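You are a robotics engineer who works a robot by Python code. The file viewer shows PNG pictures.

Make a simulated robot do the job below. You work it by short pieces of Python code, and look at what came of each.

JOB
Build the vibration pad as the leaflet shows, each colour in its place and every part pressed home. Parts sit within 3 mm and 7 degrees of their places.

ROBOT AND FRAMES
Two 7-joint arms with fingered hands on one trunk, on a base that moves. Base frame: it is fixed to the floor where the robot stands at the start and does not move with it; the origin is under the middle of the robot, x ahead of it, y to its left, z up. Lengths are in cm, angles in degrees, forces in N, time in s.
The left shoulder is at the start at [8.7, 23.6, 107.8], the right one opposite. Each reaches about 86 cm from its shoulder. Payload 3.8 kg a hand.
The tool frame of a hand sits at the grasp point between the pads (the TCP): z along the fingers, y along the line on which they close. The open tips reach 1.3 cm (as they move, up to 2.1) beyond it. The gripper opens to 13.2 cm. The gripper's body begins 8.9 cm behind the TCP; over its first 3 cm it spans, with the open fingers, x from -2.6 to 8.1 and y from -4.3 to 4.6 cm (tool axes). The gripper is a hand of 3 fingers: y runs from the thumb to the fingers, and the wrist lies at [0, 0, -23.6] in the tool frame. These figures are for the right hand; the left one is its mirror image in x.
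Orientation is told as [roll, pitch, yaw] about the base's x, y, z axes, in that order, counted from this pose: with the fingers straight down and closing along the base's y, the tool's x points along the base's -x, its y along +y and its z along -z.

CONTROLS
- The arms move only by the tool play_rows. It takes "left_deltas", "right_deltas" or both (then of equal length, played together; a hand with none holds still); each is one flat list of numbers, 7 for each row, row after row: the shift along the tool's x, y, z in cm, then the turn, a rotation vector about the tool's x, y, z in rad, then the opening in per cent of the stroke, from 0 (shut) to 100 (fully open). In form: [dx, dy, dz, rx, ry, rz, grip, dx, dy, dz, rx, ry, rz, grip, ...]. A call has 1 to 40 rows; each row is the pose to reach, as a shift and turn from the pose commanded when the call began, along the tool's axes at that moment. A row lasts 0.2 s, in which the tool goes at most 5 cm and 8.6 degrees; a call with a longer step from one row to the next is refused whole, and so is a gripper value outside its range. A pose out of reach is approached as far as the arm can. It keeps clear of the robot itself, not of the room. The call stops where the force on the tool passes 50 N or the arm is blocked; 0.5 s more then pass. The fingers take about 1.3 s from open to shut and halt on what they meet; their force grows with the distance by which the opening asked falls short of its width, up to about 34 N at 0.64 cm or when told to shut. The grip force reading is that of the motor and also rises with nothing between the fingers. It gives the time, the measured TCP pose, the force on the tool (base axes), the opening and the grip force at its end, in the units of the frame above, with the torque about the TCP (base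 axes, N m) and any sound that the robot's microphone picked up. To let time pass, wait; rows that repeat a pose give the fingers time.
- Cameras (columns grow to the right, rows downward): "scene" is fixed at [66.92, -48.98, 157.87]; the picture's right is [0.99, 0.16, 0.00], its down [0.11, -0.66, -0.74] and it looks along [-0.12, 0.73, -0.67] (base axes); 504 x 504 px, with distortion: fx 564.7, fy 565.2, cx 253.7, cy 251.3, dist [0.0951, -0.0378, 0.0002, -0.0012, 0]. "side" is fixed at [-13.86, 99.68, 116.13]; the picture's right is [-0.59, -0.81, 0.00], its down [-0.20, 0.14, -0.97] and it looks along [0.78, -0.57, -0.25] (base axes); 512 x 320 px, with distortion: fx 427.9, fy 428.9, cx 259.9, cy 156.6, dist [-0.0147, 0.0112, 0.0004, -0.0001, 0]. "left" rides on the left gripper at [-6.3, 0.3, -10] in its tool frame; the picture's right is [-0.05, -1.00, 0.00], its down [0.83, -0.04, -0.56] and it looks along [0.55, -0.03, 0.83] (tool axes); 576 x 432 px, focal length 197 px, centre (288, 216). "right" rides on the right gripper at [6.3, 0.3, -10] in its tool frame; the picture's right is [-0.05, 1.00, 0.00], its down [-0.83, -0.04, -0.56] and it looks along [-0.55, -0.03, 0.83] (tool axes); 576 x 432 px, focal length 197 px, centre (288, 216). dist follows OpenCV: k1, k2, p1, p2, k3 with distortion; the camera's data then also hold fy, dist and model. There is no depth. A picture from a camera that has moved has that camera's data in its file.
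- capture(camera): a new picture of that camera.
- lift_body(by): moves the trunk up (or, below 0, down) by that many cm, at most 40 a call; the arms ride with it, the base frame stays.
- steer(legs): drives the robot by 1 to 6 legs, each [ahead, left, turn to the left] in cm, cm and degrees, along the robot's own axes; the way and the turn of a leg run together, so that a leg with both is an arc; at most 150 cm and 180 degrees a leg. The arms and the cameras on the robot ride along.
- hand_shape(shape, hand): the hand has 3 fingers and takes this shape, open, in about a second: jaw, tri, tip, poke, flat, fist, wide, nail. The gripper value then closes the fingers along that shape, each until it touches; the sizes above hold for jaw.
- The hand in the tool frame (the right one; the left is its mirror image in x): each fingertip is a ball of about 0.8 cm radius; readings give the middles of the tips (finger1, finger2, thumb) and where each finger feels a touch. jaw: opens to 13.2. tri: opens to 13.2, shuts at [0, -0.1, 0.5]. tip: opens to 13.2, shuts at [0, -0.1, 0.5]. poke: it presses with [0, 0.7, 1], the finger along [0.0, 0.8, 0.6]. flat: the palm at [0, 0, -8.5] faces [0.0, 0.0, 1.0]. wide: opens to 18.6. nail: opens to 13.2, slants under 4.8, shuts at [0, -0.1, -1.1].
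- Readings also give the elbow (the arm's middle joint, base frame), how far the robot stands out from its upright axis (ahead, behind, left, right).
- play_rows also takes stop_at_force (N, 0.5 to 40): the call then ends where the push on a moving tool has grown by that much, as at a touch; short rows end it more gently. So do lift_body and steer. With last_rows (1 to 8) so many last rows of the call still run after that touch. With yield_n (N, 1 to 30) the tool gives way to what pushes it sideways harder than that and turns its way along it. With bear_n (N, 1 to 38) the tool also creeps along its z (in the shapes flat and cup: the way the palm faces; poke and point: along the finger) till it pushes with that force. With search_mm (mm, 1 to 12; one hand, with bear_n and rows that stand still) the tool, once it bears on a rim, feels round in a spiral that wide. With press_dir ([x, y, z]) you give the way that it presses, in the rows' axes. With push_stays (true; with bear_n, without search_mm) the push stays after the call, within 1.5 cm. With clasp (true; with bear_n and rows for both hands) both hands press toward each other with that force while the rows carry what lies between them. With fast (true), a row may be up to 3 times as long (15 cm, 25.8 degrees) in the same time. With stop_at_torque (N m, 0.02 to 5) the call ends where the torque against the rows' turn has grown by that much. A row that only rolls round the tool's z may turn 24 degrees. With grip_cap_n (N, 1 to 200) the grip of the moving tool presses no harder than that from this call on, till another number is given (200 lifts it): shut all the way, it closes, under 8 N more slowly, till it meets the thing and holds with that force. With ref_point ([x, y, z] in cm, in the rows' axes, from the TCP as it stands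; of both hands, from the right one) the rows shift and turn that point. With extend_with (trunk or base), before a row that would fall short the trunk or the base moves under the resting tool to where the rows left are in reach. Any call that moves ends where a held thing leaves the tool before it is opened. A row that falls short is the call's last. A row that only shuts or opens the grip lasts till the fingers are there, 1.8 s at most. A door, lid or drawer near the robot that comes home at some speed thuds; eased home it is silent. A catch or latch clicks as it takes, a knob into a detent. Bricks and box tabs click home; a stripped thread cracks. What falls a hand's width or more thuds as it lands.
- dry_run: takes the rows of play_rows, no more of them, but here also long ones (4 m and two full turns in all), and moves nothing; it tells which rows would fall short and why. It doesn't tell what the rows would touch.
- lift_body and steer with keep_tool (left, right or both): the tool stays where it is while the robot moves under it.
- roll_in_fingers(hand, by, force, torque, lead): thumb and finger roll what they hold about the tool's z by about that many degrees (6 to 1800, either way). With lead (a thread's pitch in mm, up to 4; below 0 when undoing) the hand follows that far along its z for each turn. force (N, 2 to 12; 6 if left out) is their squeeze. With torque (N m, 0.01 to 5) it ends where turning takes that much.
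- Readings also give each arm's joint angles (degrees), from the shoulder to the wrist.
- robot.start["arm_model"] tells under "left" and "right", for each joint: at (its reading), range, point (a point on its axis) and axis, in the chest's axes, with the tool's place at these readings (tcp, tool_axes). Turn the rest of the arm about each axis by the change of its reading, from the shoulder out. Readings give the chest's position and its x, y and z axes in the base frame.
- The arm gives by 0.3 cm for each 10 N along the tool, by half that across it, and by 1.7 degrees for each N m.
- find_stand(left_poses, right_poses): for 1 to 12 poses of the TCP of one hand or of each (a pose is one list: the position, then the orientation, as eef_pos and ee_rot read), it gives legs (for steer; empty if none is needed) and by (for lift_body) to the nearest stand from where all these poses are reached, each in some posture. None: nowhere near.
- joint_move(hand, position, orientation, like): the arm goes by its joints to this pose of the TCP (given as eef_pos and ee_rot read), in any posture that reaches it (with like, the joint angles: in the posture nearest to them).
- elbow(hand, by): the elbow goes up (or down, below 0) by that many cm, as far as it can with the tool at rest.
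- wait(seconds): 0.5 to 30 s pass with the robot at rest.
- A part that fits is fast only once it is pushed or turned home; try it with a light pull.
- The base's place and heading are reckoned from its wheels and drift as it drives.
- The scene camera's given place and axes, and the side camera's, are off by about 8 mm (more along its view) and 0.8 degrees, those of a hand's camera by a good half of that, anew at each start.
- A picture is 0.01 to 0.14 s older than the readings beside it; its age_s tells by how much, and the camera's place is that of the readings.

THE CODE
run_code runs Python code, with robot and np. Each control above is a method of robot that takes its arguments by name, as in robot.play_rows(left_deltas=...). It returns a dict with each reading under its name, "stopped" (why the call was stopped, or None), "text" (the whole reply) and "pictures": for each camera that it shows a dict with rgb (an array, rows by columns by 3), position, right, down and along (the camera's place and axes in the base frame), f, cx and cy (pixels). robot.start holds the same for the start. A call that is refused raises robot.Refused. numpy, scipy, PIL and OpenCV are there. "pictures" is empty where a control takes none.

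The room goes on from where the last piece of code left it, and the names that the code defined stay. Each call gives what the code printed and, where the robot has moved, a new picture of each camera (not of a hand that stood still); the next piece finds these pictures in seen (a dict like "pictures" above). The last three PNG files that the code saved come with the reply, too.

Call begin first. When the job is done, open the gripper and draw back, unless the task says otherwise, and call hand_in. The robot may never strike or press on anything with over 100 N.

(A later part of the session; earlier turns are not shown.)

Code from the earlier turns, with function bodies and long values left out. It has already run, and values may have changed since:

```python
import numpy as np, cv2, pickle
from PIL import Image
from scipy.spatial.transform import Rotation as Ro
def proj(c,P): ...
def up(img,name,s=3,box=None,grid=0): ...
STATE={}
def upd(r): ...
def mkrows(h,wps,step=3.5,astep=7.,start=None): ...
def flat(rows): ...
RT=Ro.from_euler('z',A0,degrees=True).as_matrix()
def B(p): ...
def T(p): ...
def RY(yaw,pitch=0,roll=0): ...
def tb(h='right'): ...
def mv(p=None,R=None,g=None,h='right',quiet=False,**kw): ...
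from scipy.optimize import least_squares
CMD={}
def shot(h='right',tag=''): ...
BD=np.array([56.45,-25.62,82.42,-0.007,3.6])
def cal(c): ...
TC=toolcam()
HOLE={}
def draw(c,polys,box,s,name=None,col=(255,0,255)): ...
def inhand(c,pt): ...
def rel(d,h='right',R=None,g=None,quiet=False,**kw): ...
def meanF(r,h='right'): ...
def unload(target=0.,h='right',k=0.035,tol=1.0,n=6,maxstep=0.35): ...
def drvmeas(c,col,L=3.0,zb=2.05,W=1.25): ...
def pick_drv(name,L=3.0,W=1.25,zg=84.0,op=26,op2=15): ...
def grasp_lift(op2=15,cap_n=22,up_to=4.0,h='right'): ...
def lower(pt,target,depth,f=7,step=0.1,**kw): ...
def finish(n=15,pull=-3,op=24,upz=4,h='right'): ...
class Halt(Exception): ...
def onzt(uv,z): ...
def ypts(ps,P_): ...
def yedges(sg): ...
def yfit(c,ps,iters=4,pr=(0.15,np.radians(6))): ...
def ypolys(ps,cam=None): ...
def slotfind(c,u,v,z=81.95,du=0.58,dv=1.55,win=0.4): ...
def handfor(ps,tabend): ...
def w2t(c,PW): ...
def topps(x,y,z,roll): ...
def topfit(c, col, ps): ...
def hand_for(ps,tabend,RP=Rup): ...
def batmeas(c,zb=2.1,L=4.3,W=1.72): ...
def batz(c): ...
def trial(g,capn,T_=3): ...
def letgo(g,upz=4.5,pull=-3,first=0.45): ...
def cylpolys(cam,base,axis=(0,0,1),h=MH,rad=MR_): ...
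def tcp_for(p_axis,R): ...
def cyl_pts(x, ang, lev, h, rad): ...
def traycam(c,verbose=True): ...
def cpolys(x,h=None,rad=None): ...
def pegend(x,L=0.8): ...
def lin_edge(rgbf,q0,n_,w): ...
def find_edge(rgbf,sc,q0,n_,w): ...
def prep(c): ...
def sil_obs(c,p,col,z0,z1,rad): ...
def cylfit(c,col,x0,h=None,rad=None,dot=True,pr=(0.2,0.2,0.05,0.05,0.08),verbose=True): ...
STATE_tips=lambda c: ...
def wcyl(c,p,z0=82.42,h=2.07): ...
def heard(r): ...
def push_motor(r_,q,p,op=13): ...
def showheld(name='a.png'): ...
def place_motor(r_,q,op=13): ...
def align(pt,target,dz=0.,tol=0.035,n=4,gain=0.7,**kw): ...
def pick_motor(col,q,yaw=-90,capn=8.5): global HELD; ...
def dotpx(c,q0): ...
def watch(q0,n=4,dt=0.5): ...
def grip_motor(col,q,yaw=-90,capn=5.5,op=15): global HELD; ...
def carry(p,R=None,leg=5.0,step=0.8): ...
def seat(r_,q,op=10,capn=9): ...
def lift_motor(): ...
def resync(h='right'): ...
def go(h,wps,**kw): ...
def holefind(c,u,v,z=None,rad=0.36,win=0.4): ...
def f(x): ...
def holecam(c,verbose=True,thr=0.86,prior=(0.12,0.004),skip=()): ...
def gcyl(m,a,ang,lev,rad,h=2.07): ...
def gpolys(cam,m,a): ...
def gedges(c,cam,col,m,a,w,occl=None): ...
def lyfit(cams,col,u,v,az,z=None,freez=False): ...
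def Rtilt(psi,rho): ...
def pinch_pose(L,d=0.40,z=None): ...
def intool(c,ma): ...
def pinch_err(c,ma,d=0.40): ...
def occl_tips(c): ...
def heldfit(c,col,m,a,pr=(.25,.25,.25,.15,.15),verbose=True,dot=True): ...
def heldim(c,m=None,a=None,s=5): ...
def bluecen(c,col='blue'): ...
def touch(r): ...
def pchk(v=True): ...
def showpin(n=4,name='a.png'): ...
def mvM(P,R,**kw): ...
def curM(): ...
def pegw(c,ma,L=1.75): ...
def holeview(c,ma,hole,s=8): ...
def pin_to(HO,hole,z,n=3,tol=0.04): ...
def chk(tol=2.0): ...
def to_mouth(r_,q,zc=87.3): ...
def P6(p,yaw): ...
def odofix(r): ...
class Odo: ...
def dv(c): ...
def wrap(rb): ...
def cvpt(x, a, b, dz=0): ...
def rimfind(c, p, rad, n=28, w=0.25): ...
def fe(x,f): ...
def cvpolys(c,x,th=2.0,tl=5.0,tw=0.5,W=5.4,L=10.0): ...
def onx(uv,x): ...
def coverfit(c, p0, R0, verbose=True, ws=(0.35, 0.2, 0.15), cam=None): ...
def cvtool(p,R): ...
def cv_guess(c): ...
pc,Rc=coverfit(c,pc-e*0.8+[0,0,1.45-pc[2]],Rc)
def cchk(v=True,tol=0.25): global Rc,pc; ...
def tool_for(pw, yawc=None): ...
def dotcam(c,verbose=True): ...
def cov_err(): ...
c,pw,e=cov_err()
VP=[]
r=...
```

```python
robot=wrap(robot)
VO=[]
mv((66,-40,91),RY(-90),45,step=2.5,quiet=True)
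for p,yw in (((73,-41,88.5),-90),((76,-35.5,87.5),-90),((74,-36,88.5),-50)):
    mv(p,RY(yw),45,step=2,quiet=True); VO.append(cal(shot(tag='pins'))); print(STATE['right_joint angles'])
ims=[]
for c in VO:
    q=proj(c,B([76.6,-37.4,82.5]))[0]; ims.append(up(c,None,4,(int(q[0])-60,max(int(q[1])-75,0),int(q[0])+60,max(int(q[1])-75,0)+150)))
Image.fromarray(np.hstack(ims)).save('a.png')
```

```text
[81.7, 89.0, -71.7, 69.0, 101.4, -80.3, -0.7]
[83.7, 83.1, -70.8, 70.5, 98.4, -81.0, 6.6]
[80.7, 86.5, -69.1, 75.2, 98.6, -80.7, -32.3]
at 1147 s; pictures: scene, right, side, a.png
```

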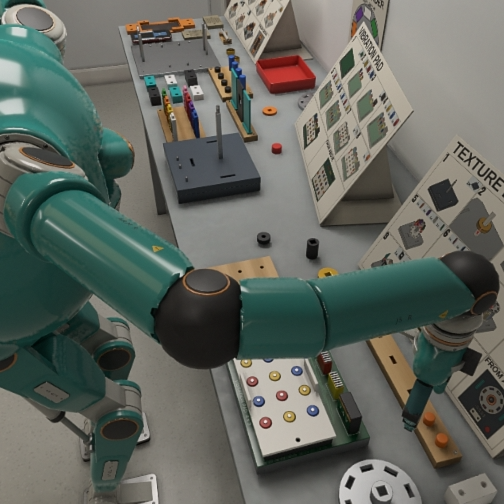

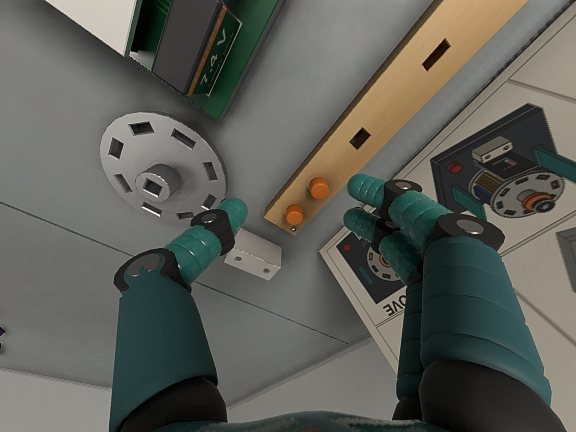

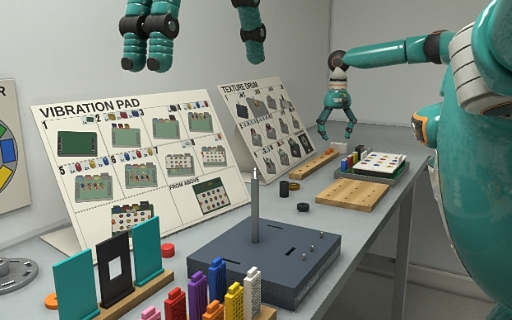

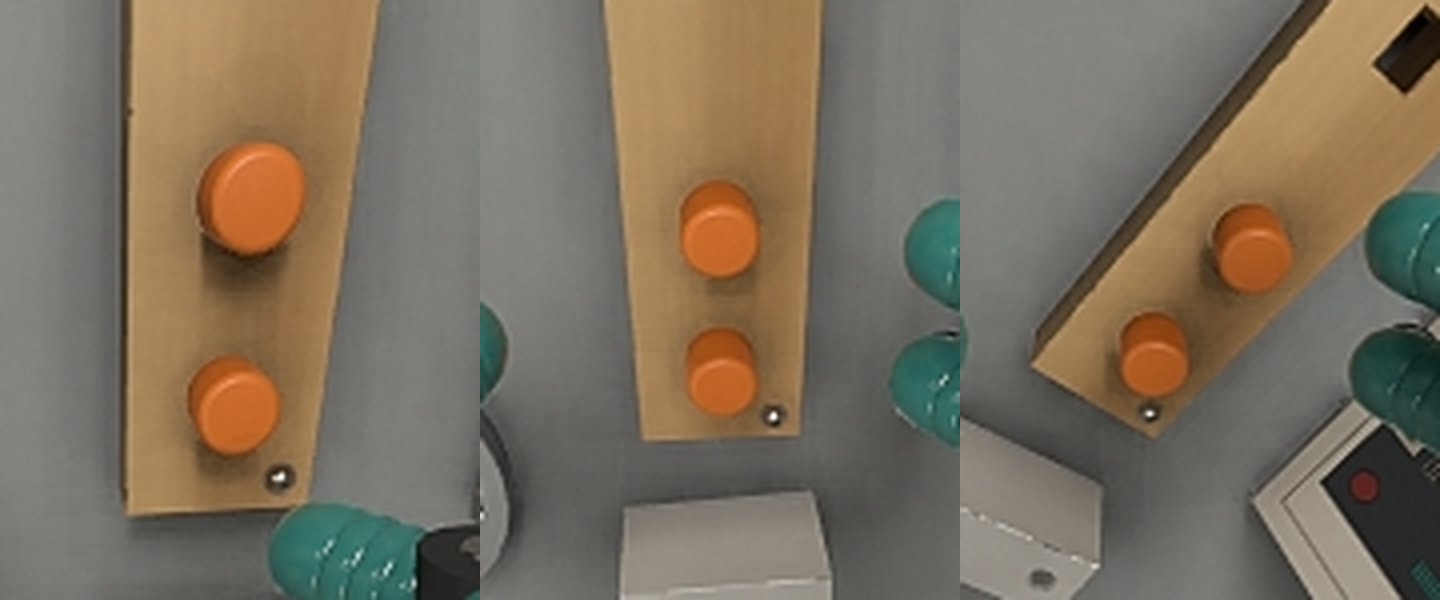

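```python
robot=wrap(robot)
def oedges(c,cam,m,a,rad,h,w,occl=None):
    if 'pf' not in c: c['pf']=prep(c)
    g=c['rgb'].astype(np.float32); sc=(g[...,0]-g[...,1])/(g[...,0]+10)*1.5
    A=np.linspace(0,2*np.pi,48,endpoint=False); ang=np.r_[A,A]; lev=np.r_[-.5+0*A,.5+0*A]
    P=gcyl(m,a,ang,lev,rad,h); q=proj(cam,P); hull=cv2.convexHull(q.astype(np.float32),returnPoints=False)[:,0]; cen=q.mean(0); rows=[]
    for a_,b_ in zip(hull,np.roll(hull,-1)):
        t=q[b_]-q[a_]; L_=np.linalg.norm(t); n_=np.array([t[1],-t[0]])/L_; n_*=np.sign(n_@(q[a_]-cen))
        for f_ in np.linspace(0,1,max(1,int(L_/1.5))+2)[1:-1]:
            q0=q[a_]+f_*t; lv=(1-f_)*lev[a_]+f_*lev[b_]; Pp=(1-f_)*P[a_]+f_*P[b_]
            if occl is not None and occl(Pp): continue
            e=find_edge(c['pf'],sc,q0,n_,w)
            if e: rows.append((np.angle((1-f_)*np.exp(1j*ang[a_])+f_*np.exp(1j*ang[b_])),lv,e[0],n_))
    return [np.array([r_[i] for r_ in rows]) for i in range(4)]
UPV=np.array([0,0,1.])
x=np.array([76.6,-35.65,76.57,-39.1,81.85,83.2,0.75,0,0,0,0,0,0])
for w in (5,4,3,2,1.6):
    M=lambda x,i,k:B([x[2*i]+x[7+2*k],x[2*i+1]+x[8+2*k],(x[4]+x[5])/2])
    E={(i,k):oedges(c,c,M(x,i,k),UPV,x[6],x[5]-x[4],w) for i in (0,1) for k,c in enumerate(VO)}
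    f=lambda x:np.concatenate([((proj(VO[k],gcyl(M(x,i,k),UPV,e[0],e[1],x[6],x[5]-x[4]))-e[2])*e[3]).sum(1)/.5 for (i,k),e in E.items() if len(e[0])]+[x[7:]/.04])
    s=least_squares(f,x,loss='soft_l1'); x=s.x
print(x,len(s.fun),np.std(s.fun)*.5); PX=x.copy()
ims=[]; A=np.linspace(0,2*np.pi,40)
for k,c in enumerate(VO):
    q=proj(c,B([76.6,-37.4,82.5]))[0]; ims.append(draw(c,[proj(c,gcyl(M(x,i,k),UPV,A,l+0*A,x[6],x[5]-x[4])) for i in (0,1) for l in (-.5,.5)],(int(q[0])-35,int(q[1])-50,int(q[0])+35,int(q[1])+45),7))
Image.fromarray(np.hstack(ims)).save('a.png')
```

```text
[ 76.56 -35.74  76.53 -39.23  81.73  83.05   0.76   0.02  -0.01  -0.03   0.05   0.01  -0.02] 341 0.24215116160218256
at 1147 s; pictures: a.png
```

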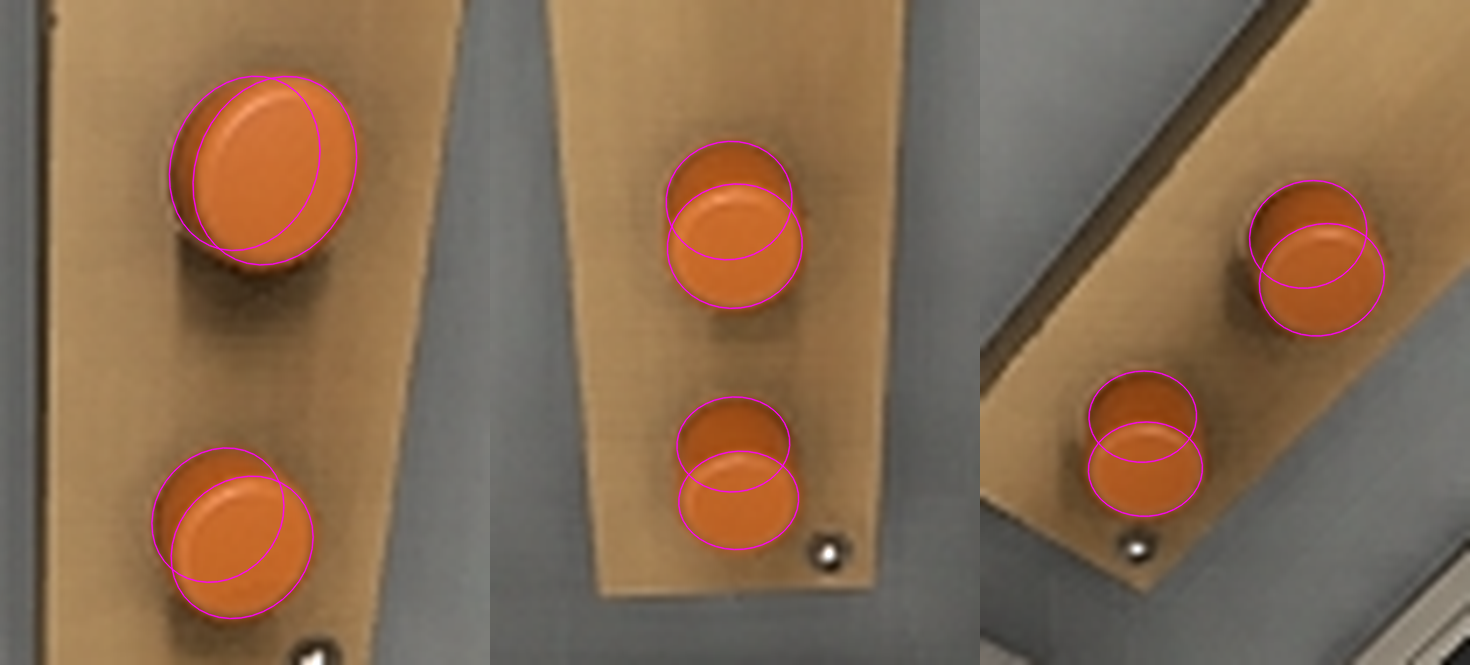

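```python
robot=wrap(robot)
PH,PRAD=1.33,0.76
def pinfit(c,m0,a0=None,pr=(.25,.25,.05,.02,.02),verbose=True):
    m0=np.array(m0,float); a0=np.array([0,0.044,-1.]) if a0 is None else np.array(a0); oc=occl_tips(c)
    def MA(x): a=a0+[x[3],x[4],0]; return m0+x[:3],a/np.linalg.norm(a)
    x=np.zeros(5)
    for w in (4,3,2,1.6):
        e=oedges(c,TC,*MA(x),PRAD,PH,w,oc)
        f=lambda x:np.r_[((proj(TC,gcyl(*MA(x),e[0],e[1],PRAD,PH))-e[2])*e[3]).sum(1)/.5,x/np.array(pr)]
        s=least_squares(f,x,loss='soft_l1'); x=s.x
    m,a=MA(x); c['ma']=(m,a)
    if verbose: print(f'   pin n={len(e[0])} rms={np.std(s.fun[:-5])*.5:.2f} m={m} tilt={np.degrees(a[:2])}')
    return m,a
def pinim(c,L=1.5,s=5):
    box=(265,165,340,245)
    if 'ma' not in c: return up(c,None,s,box)
    m,a=c['ma']; A=np.linspace(0,2*np.pi,40)
    return draw(c,[proj(TC,gcyl(m,a,A,l+0*A,PRAD,PH)) for l in (-.5,.5)]+[proj(TC,gcyl(m,a,A,-.5-(L-.25)/PH+0*A,.25,PH))],box,s)
def pin_guess(c,pw): return c['tR'].T@(B(pw)-c['tp']),c['tR'].T@UPV
def pin_approach(pw):
    R=RY(-90,0,2.5); G=np.array([0.03,0.28,0.9]); p=np.array(pw)-RT.T@R@G
    mv((p[0],p[1],87),R,13,step=2,quiet=True); mv((p[0],p[1],85.0),step=0.8,quiet=True,stop_at_force=3)
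    for z in (83.7,None):
        c=cal(shot(tag='pin')); m,a=pinfit(c,*pin_guess(c,pw)); mw=c['tp']+c['tR']@m; e=T(mw-(c['tp']+c['tR']@G)); e[2]=0; print('   err',e); assert np.abs(e).max()<0.3
        rel(0.8*e,quiet=True,hold=1)
        if z: r=rel((0,0,z-85),step=0.3,stop_at_force=3,quiet=True); assert not r['stopped']
    r=rel((0,0,-0.7),step=0.05,stop_at_force=2.5)
    r=robot.wait(seconds=0.5); upd(r); print(meanF(r),STATE['right_fingertips'],touch(r))
    c=cal(shot(tag='pin')); m,a=pinfit(c,*pin_guess(c,pw)); return c,m,a
PW=[np.array([PX[0],PX[1],82.39]),np.array([PX[2],PX[3],82.39])]
c,m,a=pin_approach(PW[0]); Image.fromarray(np.hstack([up(c,None,5,(265,165,340,245)),pinim(c)])).save('a.png')
```

```text
pin n=58 rms=0.54 m=[0.05 0.15 2.67] tilt=[0.39 3.4 ]
   err [-0.05  0.02  0.  ]
   pin n=59 rms=0.61 m=[0.03 0.25 1.3 ] tilt=[0.01 2.15]
   err [-0.01  0.    0.  ]
t=1155.7 right uvz=[ 76.21 -35.68  83.16] rpy=[  2.7   0.  -90. ] F=[-0.21 -0.68 -0.3 ] Tq=[-0.01 -0.    0.05] open=1.79 gf=0.1 stop=stopped in row 15 (right hand): the force on the tool changed by as much as was asked; the commanded pose now lies on the row's line, as far along as the tool got
[ 0.02 -0.13  0.65] [[1.16, 1.72, 0.57], [-1.19, 1.67, 0.47], [-0.01, -1.71, 0.4]] []
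   pin n=57 rms=0.24 m=[0.02 0.34 0.78] tilt=[-0.31  3.44]
at 1156 s; pictures: scene, right, side, a.png
```

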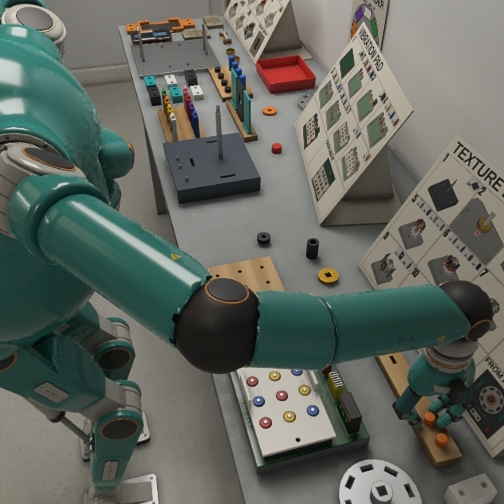

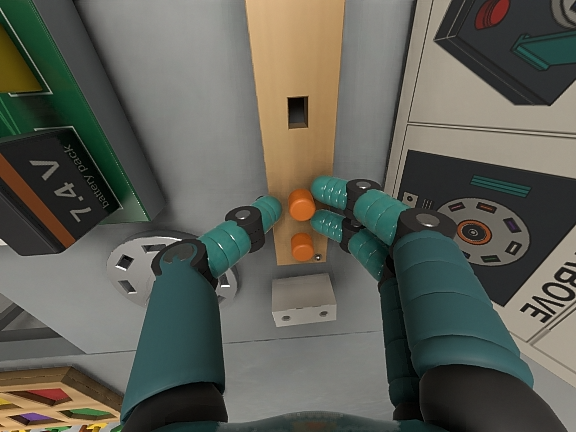

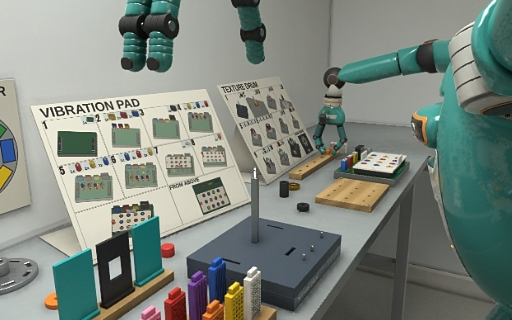

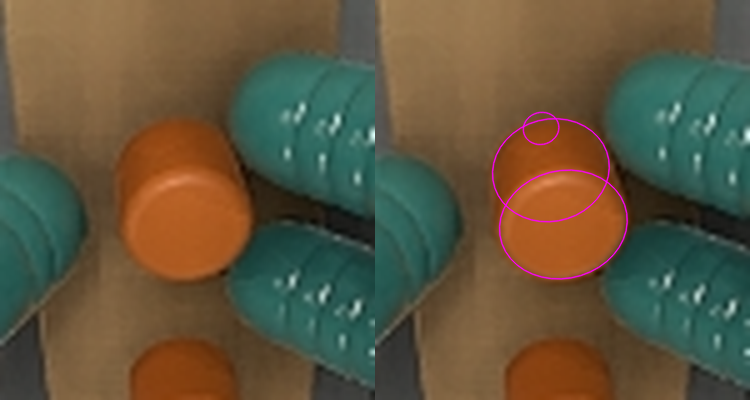

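```python
robot=wrap(robot)
def pin_grip(c,m,a):
    global PN
    e=RT.T@c['tR']@np.array([m[0]-0.03,m[1]-0.28,0]); e[2]=0
    rel(0.8*e+[0,0,0.15],hold=1,quiet=True)
    r=rel((0,0,0),g=0,grip_cap_n=2,hold=6); print(touch(r))
    c1=cal(shot(tag='pin')); pinfit(c1,m+[0,0,.12],a)
    r=rel((0,0,-0.4),step=0.05,stop_at_force=6,hold=2); print(meanF(r),touch(r))
    r=rel((0,0,0),g=0,grip_cap_n=5.5,hold=4); print(touch(r),STATE['right_fingertips'])
    c2=cal(shot(tag='pin')); m2,a2=pinfit(c2,m,a,pr=(.25,.25,.08,.02,.02)); PN=dict(m=m2,a=a2,pics=[c1,c2])
def showpn(n=4,L=1.5): Image.fromarray(np.hstack([pinim(c,L) for c in PN['pics'][-n:]])).save('a.png')
def pnchk(v=True,tol=0.2,keep=True):
    c=cal(shot(tag='pin')); m,a=pinfit(c,PN['m'],PN['a'],pr=(.25,.25,.06,.02,.02),verbose=v)
    if keep: PN['pics'].append(c)
    if np.abs(m-PN['m']).max()>tol: raise Halt('pin moved in the grip')
    return c
pin_grip(c,m,a)
r=rel((0,0,0.6),step=0.15,stop_at_force=5,hold=1); print(meanF(r),touch(r)); pnchk()
upd(robot.wait(seconds=1.5)); pnchk(); showpn()
```

```text
t=1158.8 right uvz=[ 76.36 -35.74  83.29] rpy=[  2.7   0.1 -90. ] F=[ 1.8 -0.4  0.6] Tq=[ 0.02  0.01 -0.03] open=0.84 gf=1.9 stop=None
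['right_touch: [[0.62, 0.53, 0.63], [-0.6, 0.49, 0.56], [-0.02, -0.7, 0.29]]']
   pin n=25 rms=0.32 m=[-0.05  0.07  0.91] tilt=[-0.05  1.08]
t=1161.1 right uvz=[ 76.37 -35.72  83.25] rpy=[  2.5   0.  -90.1] F=[ 1.03 -0.15  1.3 ] Tq=[-0.02 -0.01  0.01] open=0.91 gf=1.9 stop=stopped in row 9 (right hand): the force on the tool changed by as much as was asked; the commanded pose now lies on the row's line, as far along as the tool got
[ 1.03 -0.15  1.3 ] ['right_touch: [[0.6, 0.46, 0.6], [-0.59, 0.41, 0.62], [0.09, -0.86, 0.5]]']
t=1162.2 right uvz=[ 76.35 -35.74  83.28] rpy=[  2.5   0.  -90.1] F=[-0.24  0.44  1.1 ] Tq=[0.02 0.02 0.02] open=0.75 gf=5.5 stop=None
['right_touch: [[0.59, 0.52, 0.47], [-0.59, 0.51, 0.5], [-0.09, -0.9, 0.59]]'] [[1.16, 0.87, 0.55], [-1.19, 0.92, 0.5], [0.08, -1.47, 0.47]]
   pin n=25 rms=0.30 m=[-0.01  0.08  0.83] tilt=[0.12 0.02]
t=1163.4 right uvz=[ 76.21 -35.7   83.75] rpy=[  2.7   0.  -90.1] F=[0.1  1.17 0.6 ] Tq=[0.03 0.02 0.  ] open=0.74 gf=5.2 stop=None
[0.1  1.17 0.6 ] ['right_touch: [[0.56, 0.52, 0.52], [-0.55, 0.47, 0.56], [-0.03, -0.67, 0.34]]']
   pin n=25 rms=0.25 m=[-0.    0.07  0.83] tilt=[ 0.15 -0.24]
   pin n=24 rms=0.32 m=[-0.01  0.08  0.81] tilt=[0.1 2.1]
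at 1165 s; pictures: scene, right, side, a.png
```

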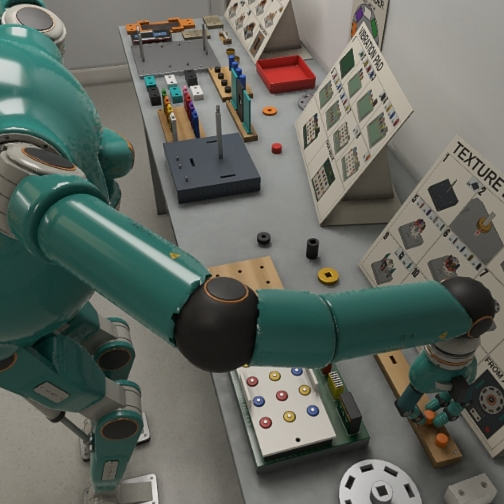

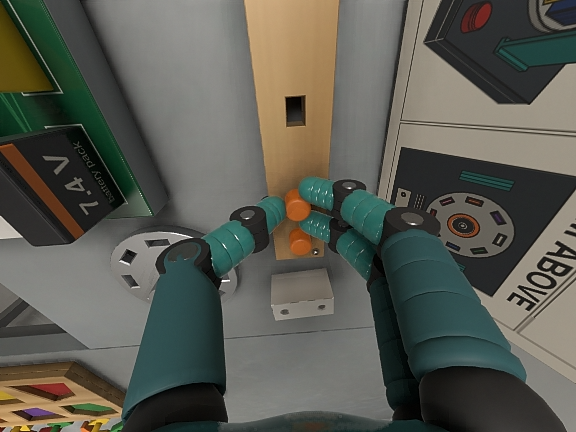

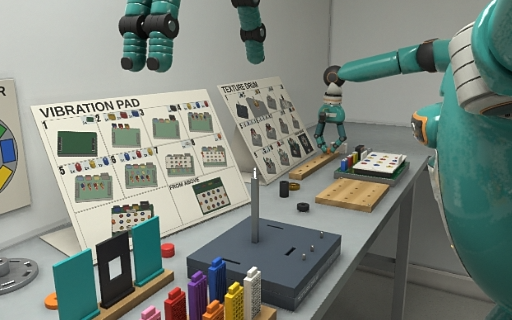

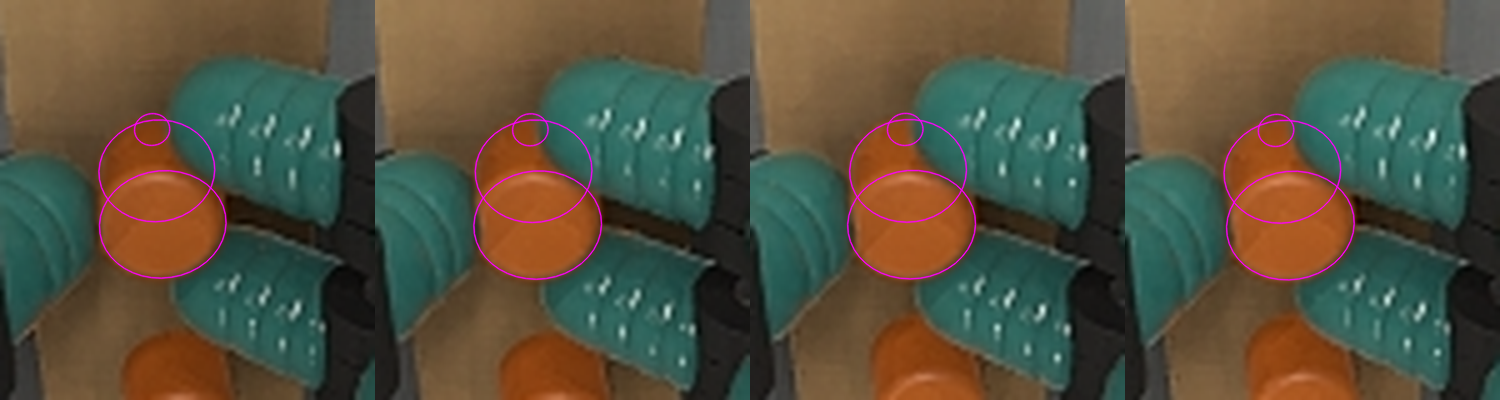

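```python
robot=wrap(robot)
try:
    r=rel((0,0,1.6),step=0.25,stop_at_force=4,hold=1); print(meanF(r),touch(r)); pnchk()
    r=rel((-1.2,0.0,0),step=0.3,stop_at_force=3,quiet=True); assert not r['stopped']; pnchk()
    r=rel((-3.3,-0.5,0),step=0.4,quiet=True); print(touch(r)); c=pnchk()
    cs=robot.capture(camera='side')['pictures']['side']; up(cs,'b.png',12,(295,115,365,170))
    up(c,'c.png',12,(270,170,330,235))
finally: showpn()
```

```text
t=1166.8 right uvz=[ 76.16 -35.66  85.44] rpy=[  2.7   0.  -90.1] F=[-0.08 -0.18  0.4 ] Tq=[-0.01 -0.02  0.01] open=0.96 gf=3.7 stop=None
[-0.08 -0.18  0.4 ] ['right_touch: [[0.57, 0.46, 0.47], [-0.63, 0.5, 0.5], [-0.04, -0.67, 0.24]]']
   pin n=21 rms=0.34 m=[0.02 0.09 0.79] tilt=[-0.16  0.68]
   pin n=22 rms=0.36 m=[0.01 0.08 0.79] tilt=[-0.18  1.17]
['right_touch: [[0.57, 0.5, 0.45], [-0.58, 0.5, 0.56], [-0.01, -0.68, 0.3]]']
   pin n=22 rms=0.13 m=[0.01 0.09 0.78] tilt=[-0.28  0.6 ]
at 1170 s; pictures: scene, right, side, b.png, c.png, a.png
```

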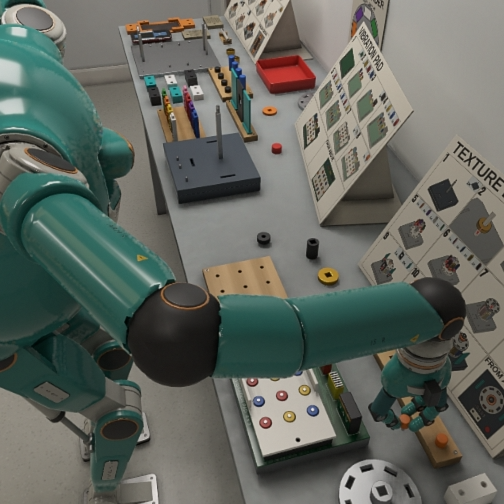

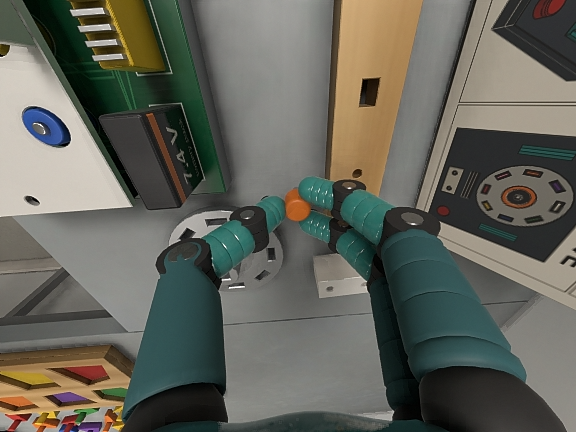

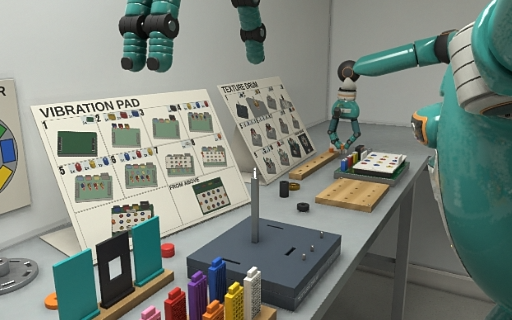

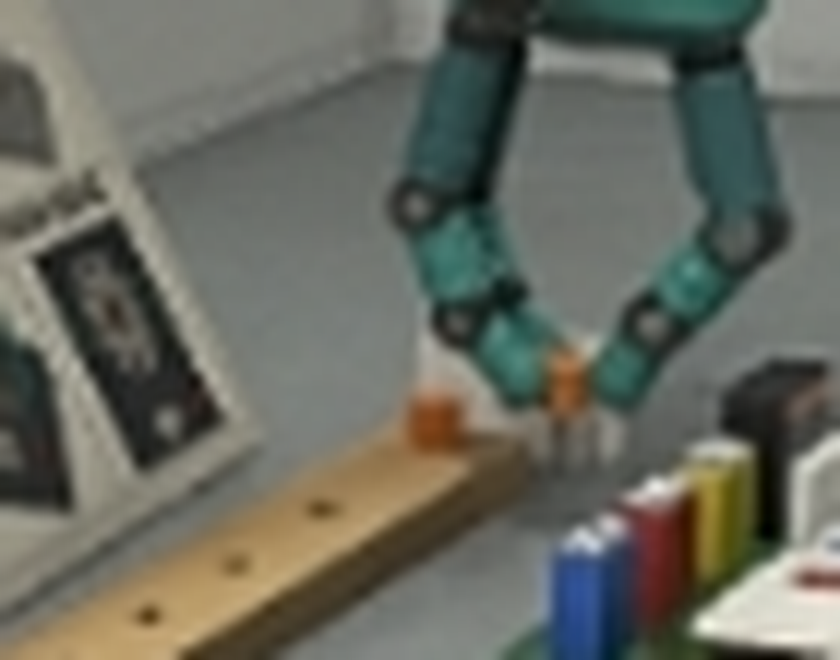

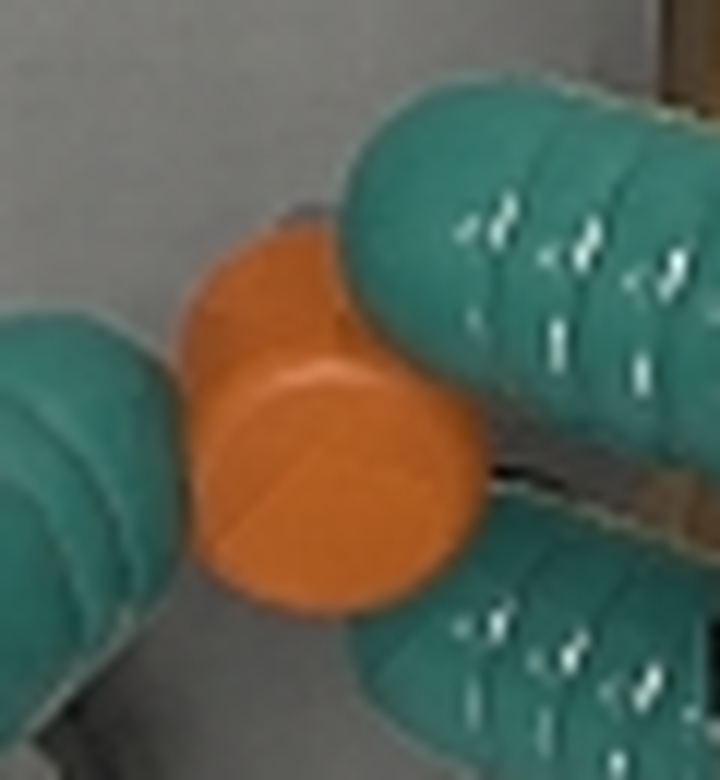

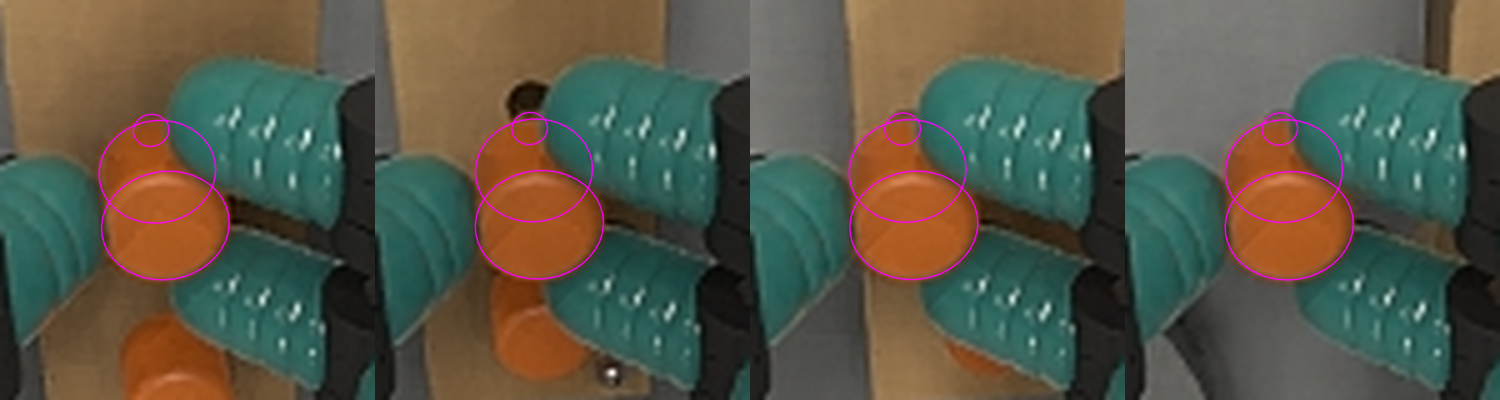

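```python
robot=wrap(robot)
PL=1.5
def ptip(m,a,L=PL): return m-a*(PH/2+L)
def pcarry(p,R=None,leg=4.,step=0.6):
    p0=T(CMD['right'][0]); p=np.array(p,float); n=max(1,int(np.ceil(np.linalg.norm(p-p0)/leg))); out=[]
    for i in range(1,n+1):
        mv(p0+(p-p0)*i/n,R if i==n else None,step=step,astep=2.0,quiet=True); out.append(np.round(pnchk(False,keep=False)['ma'][0]-PN['m'],2).tolist())
    print('   drift',out)
CVB=np.array([56.47,-25.6,84.42])
def hole_err(side):
    c=pnchk(); m,a=c['ma']; Rw=RT@Ro.from_euler('z',BD[3]-np.pi/2).as_matrix()
    p,R=coverfit(c,c['tR'].T@(B(CVB)-c['tp']),c['tR'].T@Rw,ws=(0.3,0.14,0.1)); c['cv']=(p,R)
    h=p+R@np.array([9.1*side,0,0]); e=RT.T@c['tR']@(h-ptip(m,PN['a'])); print('   hole - tip',e,'hole by reading',inhand(c,h),'pin lean',np.degrees((RT.T@c['tR']@PN['a'])[:2])); return c,e
try:
    PN['m']=np.array([0.01,0.085,0.79]); PN['a']=np.array([-0.002,0.015,-1.])
    pcarry((70.5,-38.8,85.5)); pcarry((70.5,-38.8,87.8)); pcarry((58,-38.8,87.8))
    R=RY(-90,0,1.0); pt=np.array([HOLE['R'][0],HOLE['R'][1],84.85]) if isinstance(HOLE,dict) else np.array([56.41,-34.7,84.85])
    pcarry(pt-RT.T@R@ptip(PN['m'],PN['a']),R); tb()
    c,e=hole_err(1); draw(c,cvtool(*c['cv'])[:-2],(170,0,410,260),4,'b.png')
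finally: showpn()
```

```text
drift [[0.01, -0.01, -0.03]]
   drift [[0.02, -0.0, -0.03]]
   drift [[0.02, 0.0, -0.04], [0.01, 0.0, -0.03], [0.02, -0.01, -0.05], [0.02, 0.0, -0.04]]
   drift [[0.03, 0.0, -0.05], [0.01, -0.0, -0.03]]
t=1181.6 right uvz=[ 56.26 -34.64  87.85] rpy=[  1.2   0.2 -89.7] F=[-0.01  0.45  0.2 ] Tq=[-0.02 -0.01 -0.01] open=0.96 gf=4.2 stop=None
   pin n=23 rms=0.48 m=[0.03 0.08 0.76] tilt=[-0.28  1.34]
   cover n=144 rms=0.28 mid=[9.06 0.14 3.54] turn=[ 1.17 -0.34  0.57]
   hole - tip [ 0.01 -0.06 -0.56] hole by reading [ 56.39 -34.69  84.4 ] pin lean [-0.31 -0.35]
at 1182 s; pictures: scene, right, side, b.png, a.png
```

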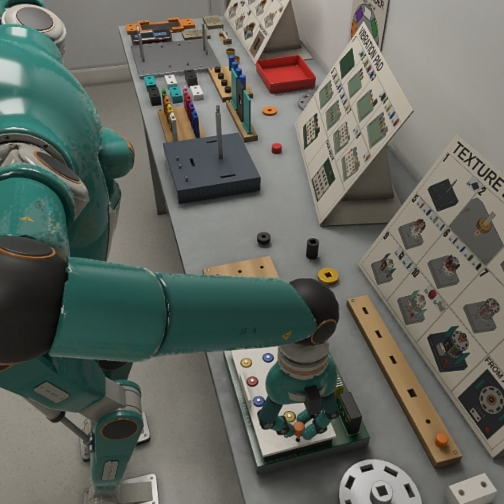

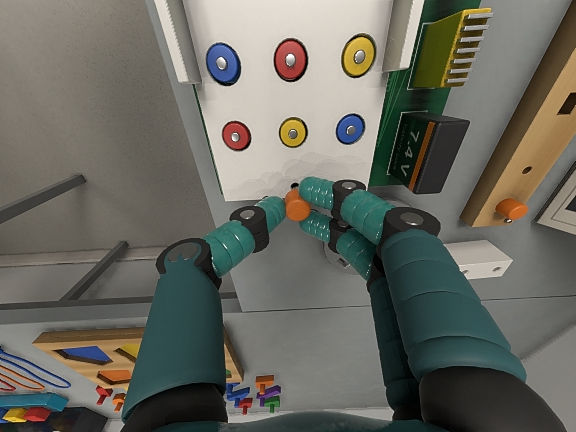

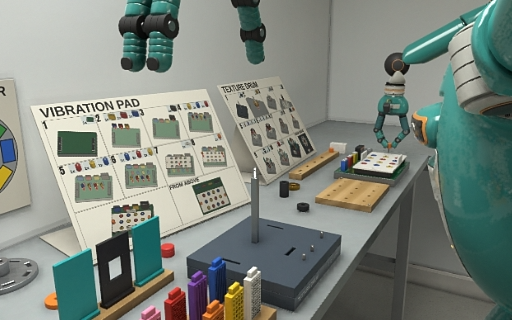

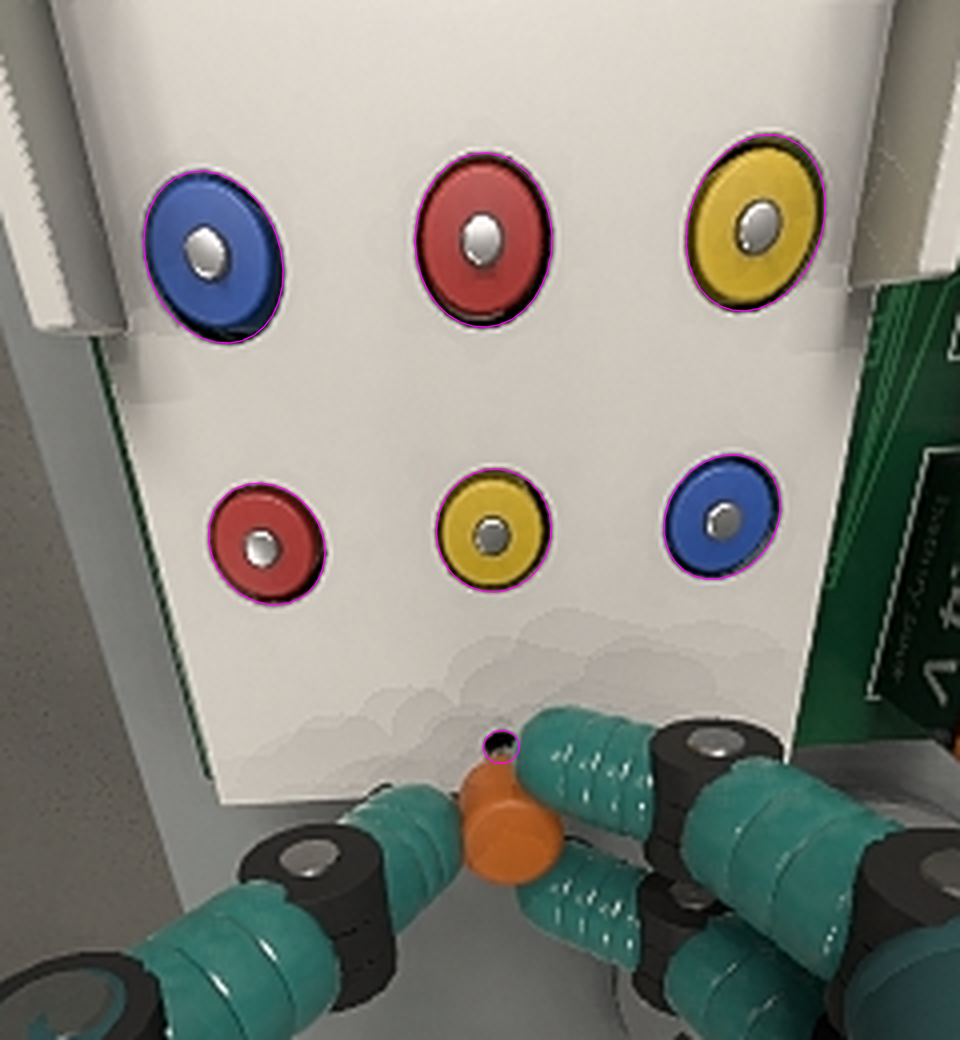

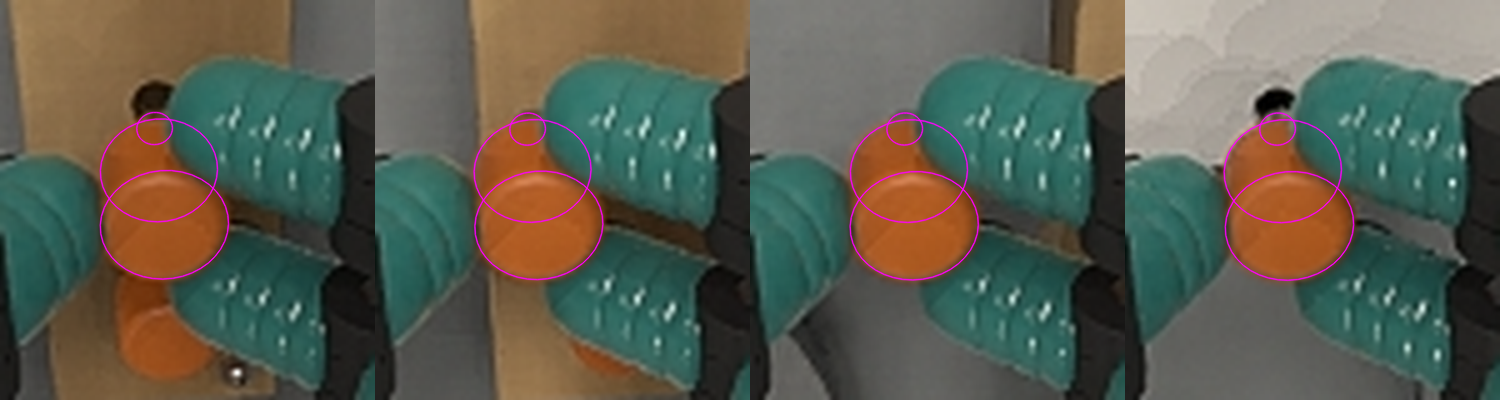

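```python
robot=wrap(robot)
try:
    r=rel((0.6*e[0],0.7*e[1],-0.35),step=0.1,stop_at_force=3,hold=1); c,e=hole_err(1)
    r=rel((0.6*e[0],0.6*e[1],-1.5),step=0.07,stop_at_force=3); print(touch(r)); c,e=hole_err(1)
finally: showpn()
```

```text
t=1182.8 right uvz=[ 56.3  -34.69  87.34] rpy=[  1.1   0.2 -89.7] F=[ 0.08  0.18 -0.5 ] Tq=[-0.04 -0.01  0.03] open=0.96 gf=3.6 stop=None
   pin n=25 rms=0.44 m=[0.05 0.08 0.74] tilt=[-0.44  1.19]
   cover n=144 rms=0.29 mid=[9.08 0.08 3.16] turn=[ 1.23 -0.35  0.54]
   hole - tip [-0.05 -0.06 -0.21] hole by reading [ 56.43 -34.75  84.32] pin lean [-0.23 -0.34]
t=1186.0 right uvz=[ 56.26 -34.77  86.87] rpy=[  1.2   0.2 -89.7] F=[ 0.54 -0.25  0.9 ] Tq=[ 0.02  0.01 -0.04] open=0.91 gf=6.0 stop=stopped in row 13 (right hand): the force on the tool changed by as much as was asked; the commanded pose now lies on the row's line, as far along as the tool got
['right_touch: [[0.74, 0.57, 0.47], [-0.61, 0.64, 0.41], [0.05, -0.74, 0.24]]']
   pin n=24 rms=0.20 m=[0.07 0.12 0.67] tilt=[-0.63  2.36]
   cover n=144 rms=0.32 mid=[9.11 0.13 2.5 ] turn=[ 1.19 -0.33  0.51]
   hole - tip [-0.04 -0.07  0.39] hole by reading [ 56.4  -34.78  84.42] pin lean [-0.36 -0.34]
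at 1186 s; pictures: scene, right, side, a.png
```

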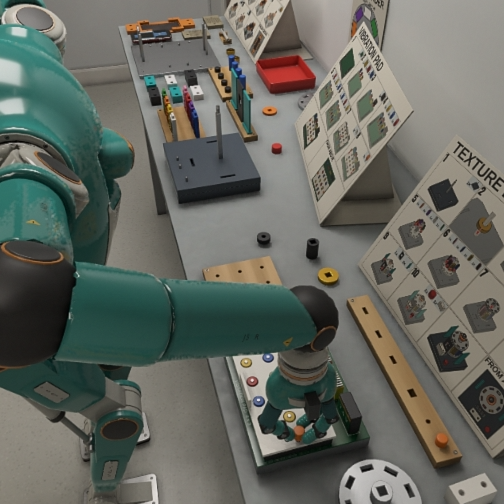

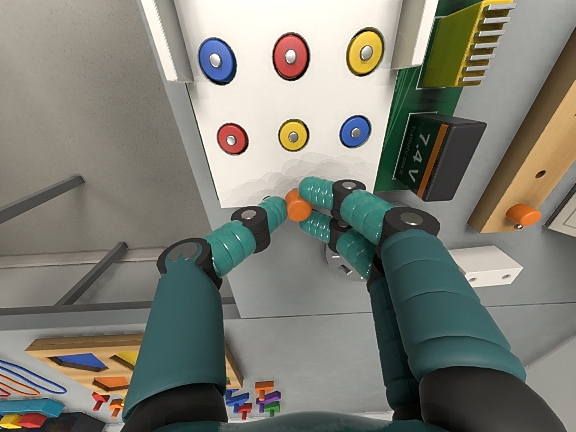

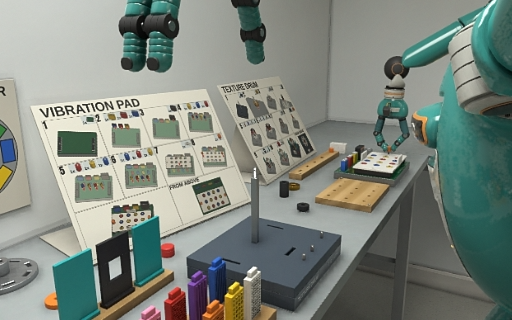

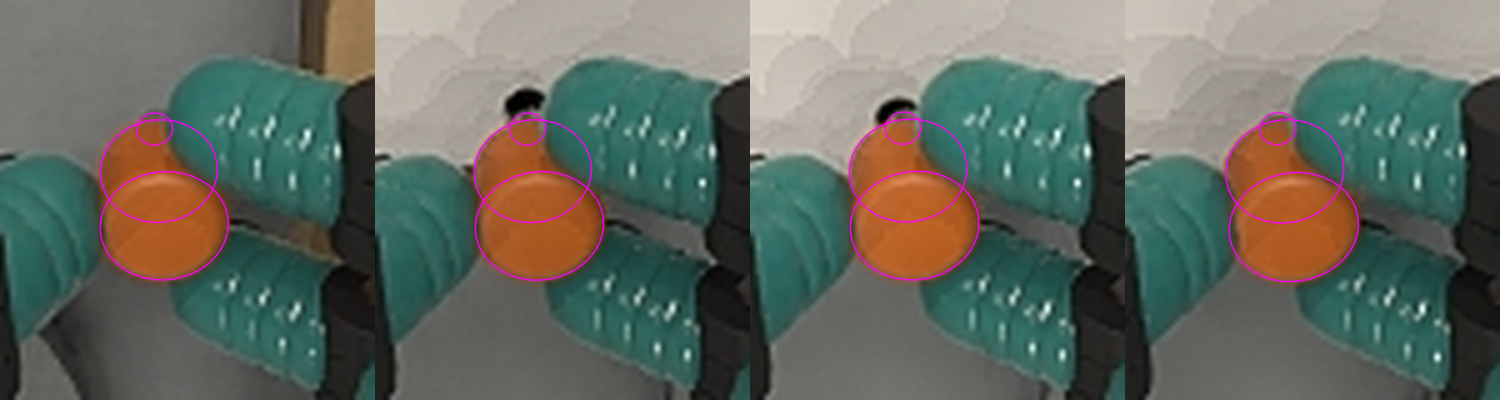

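```python
robot=wrap(robot)
try:
    PN['m']=c['ma'][0]
    r=rel((0,0,0),g=0,grip_cap_n=9,hold=3); print(touch(r))
    r=rel((-0.01,-0.03,-1.5),step=0.06,stop_at_force=12); print(touch(r),heard(r))
    c=cal(shot(tag='pin')); m,a=pinfit(c,PN['m'],PN['a'],pr=(.25,.25,.2,.02,.02)); PN['pics'].append(c)
    Rw=RT@Ro.from_euler('z',BD[3]-np.pi/2).as_matrix(); p,R=coverfit(c,c['tR'].T@(B(CVB)-c['tp']),c['tR'].T@Rw,ws=(0.3,0.14,0.1)); h=p+R@np.array([9.1,0,0]); print('hole in tool',h,'head bottom',m-a*PH/2)
finally: showpn()
```

```text
t=1187.0 right uvz=[ 56.27 -34.76  86.91] rpy=[  1.2   0.2 -89.8] F=[-0.13 -0.05  0.1 ] Tq=[-0.   -0.01  0.04] open=0.63 gf=6.4 stop=None
['right_touch: [[0.67, 0.47, 0.61], [-0.69, 0.49, 0.48], [-0.06, -0.68, 0.37]]']
   >> ['heard: snap']
t=1192.5 right uvz=[ 56.26 -34.74  85.66] rpy=[  1.2   0.1 -89.8] F=[-0.51  0.79 12.7 ] Tq=[-0.03  0.06 -0.01] open=0.79 gf=9.1 stop=None
['right_touch: [[0.56, 0.5, 0.54], [-0.6, 0.46, 0.46], [-0.07, -0.95, 0.57]]'] heard: snap
   pin n=23 rms=0.16 m=[0.1  0.11 0.48] tilt=[-0.11  1.55]
   cover n=144 rms=0.35 mid=[9.09 0.19 1.46] turn=[ 1.26 -0.15  0.49]
hole in tool [-0.01  0.11  1.43] head bottom [0.1  0.1  1.15]
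at 1193 s; pictures: scene, right, side, a.png
```

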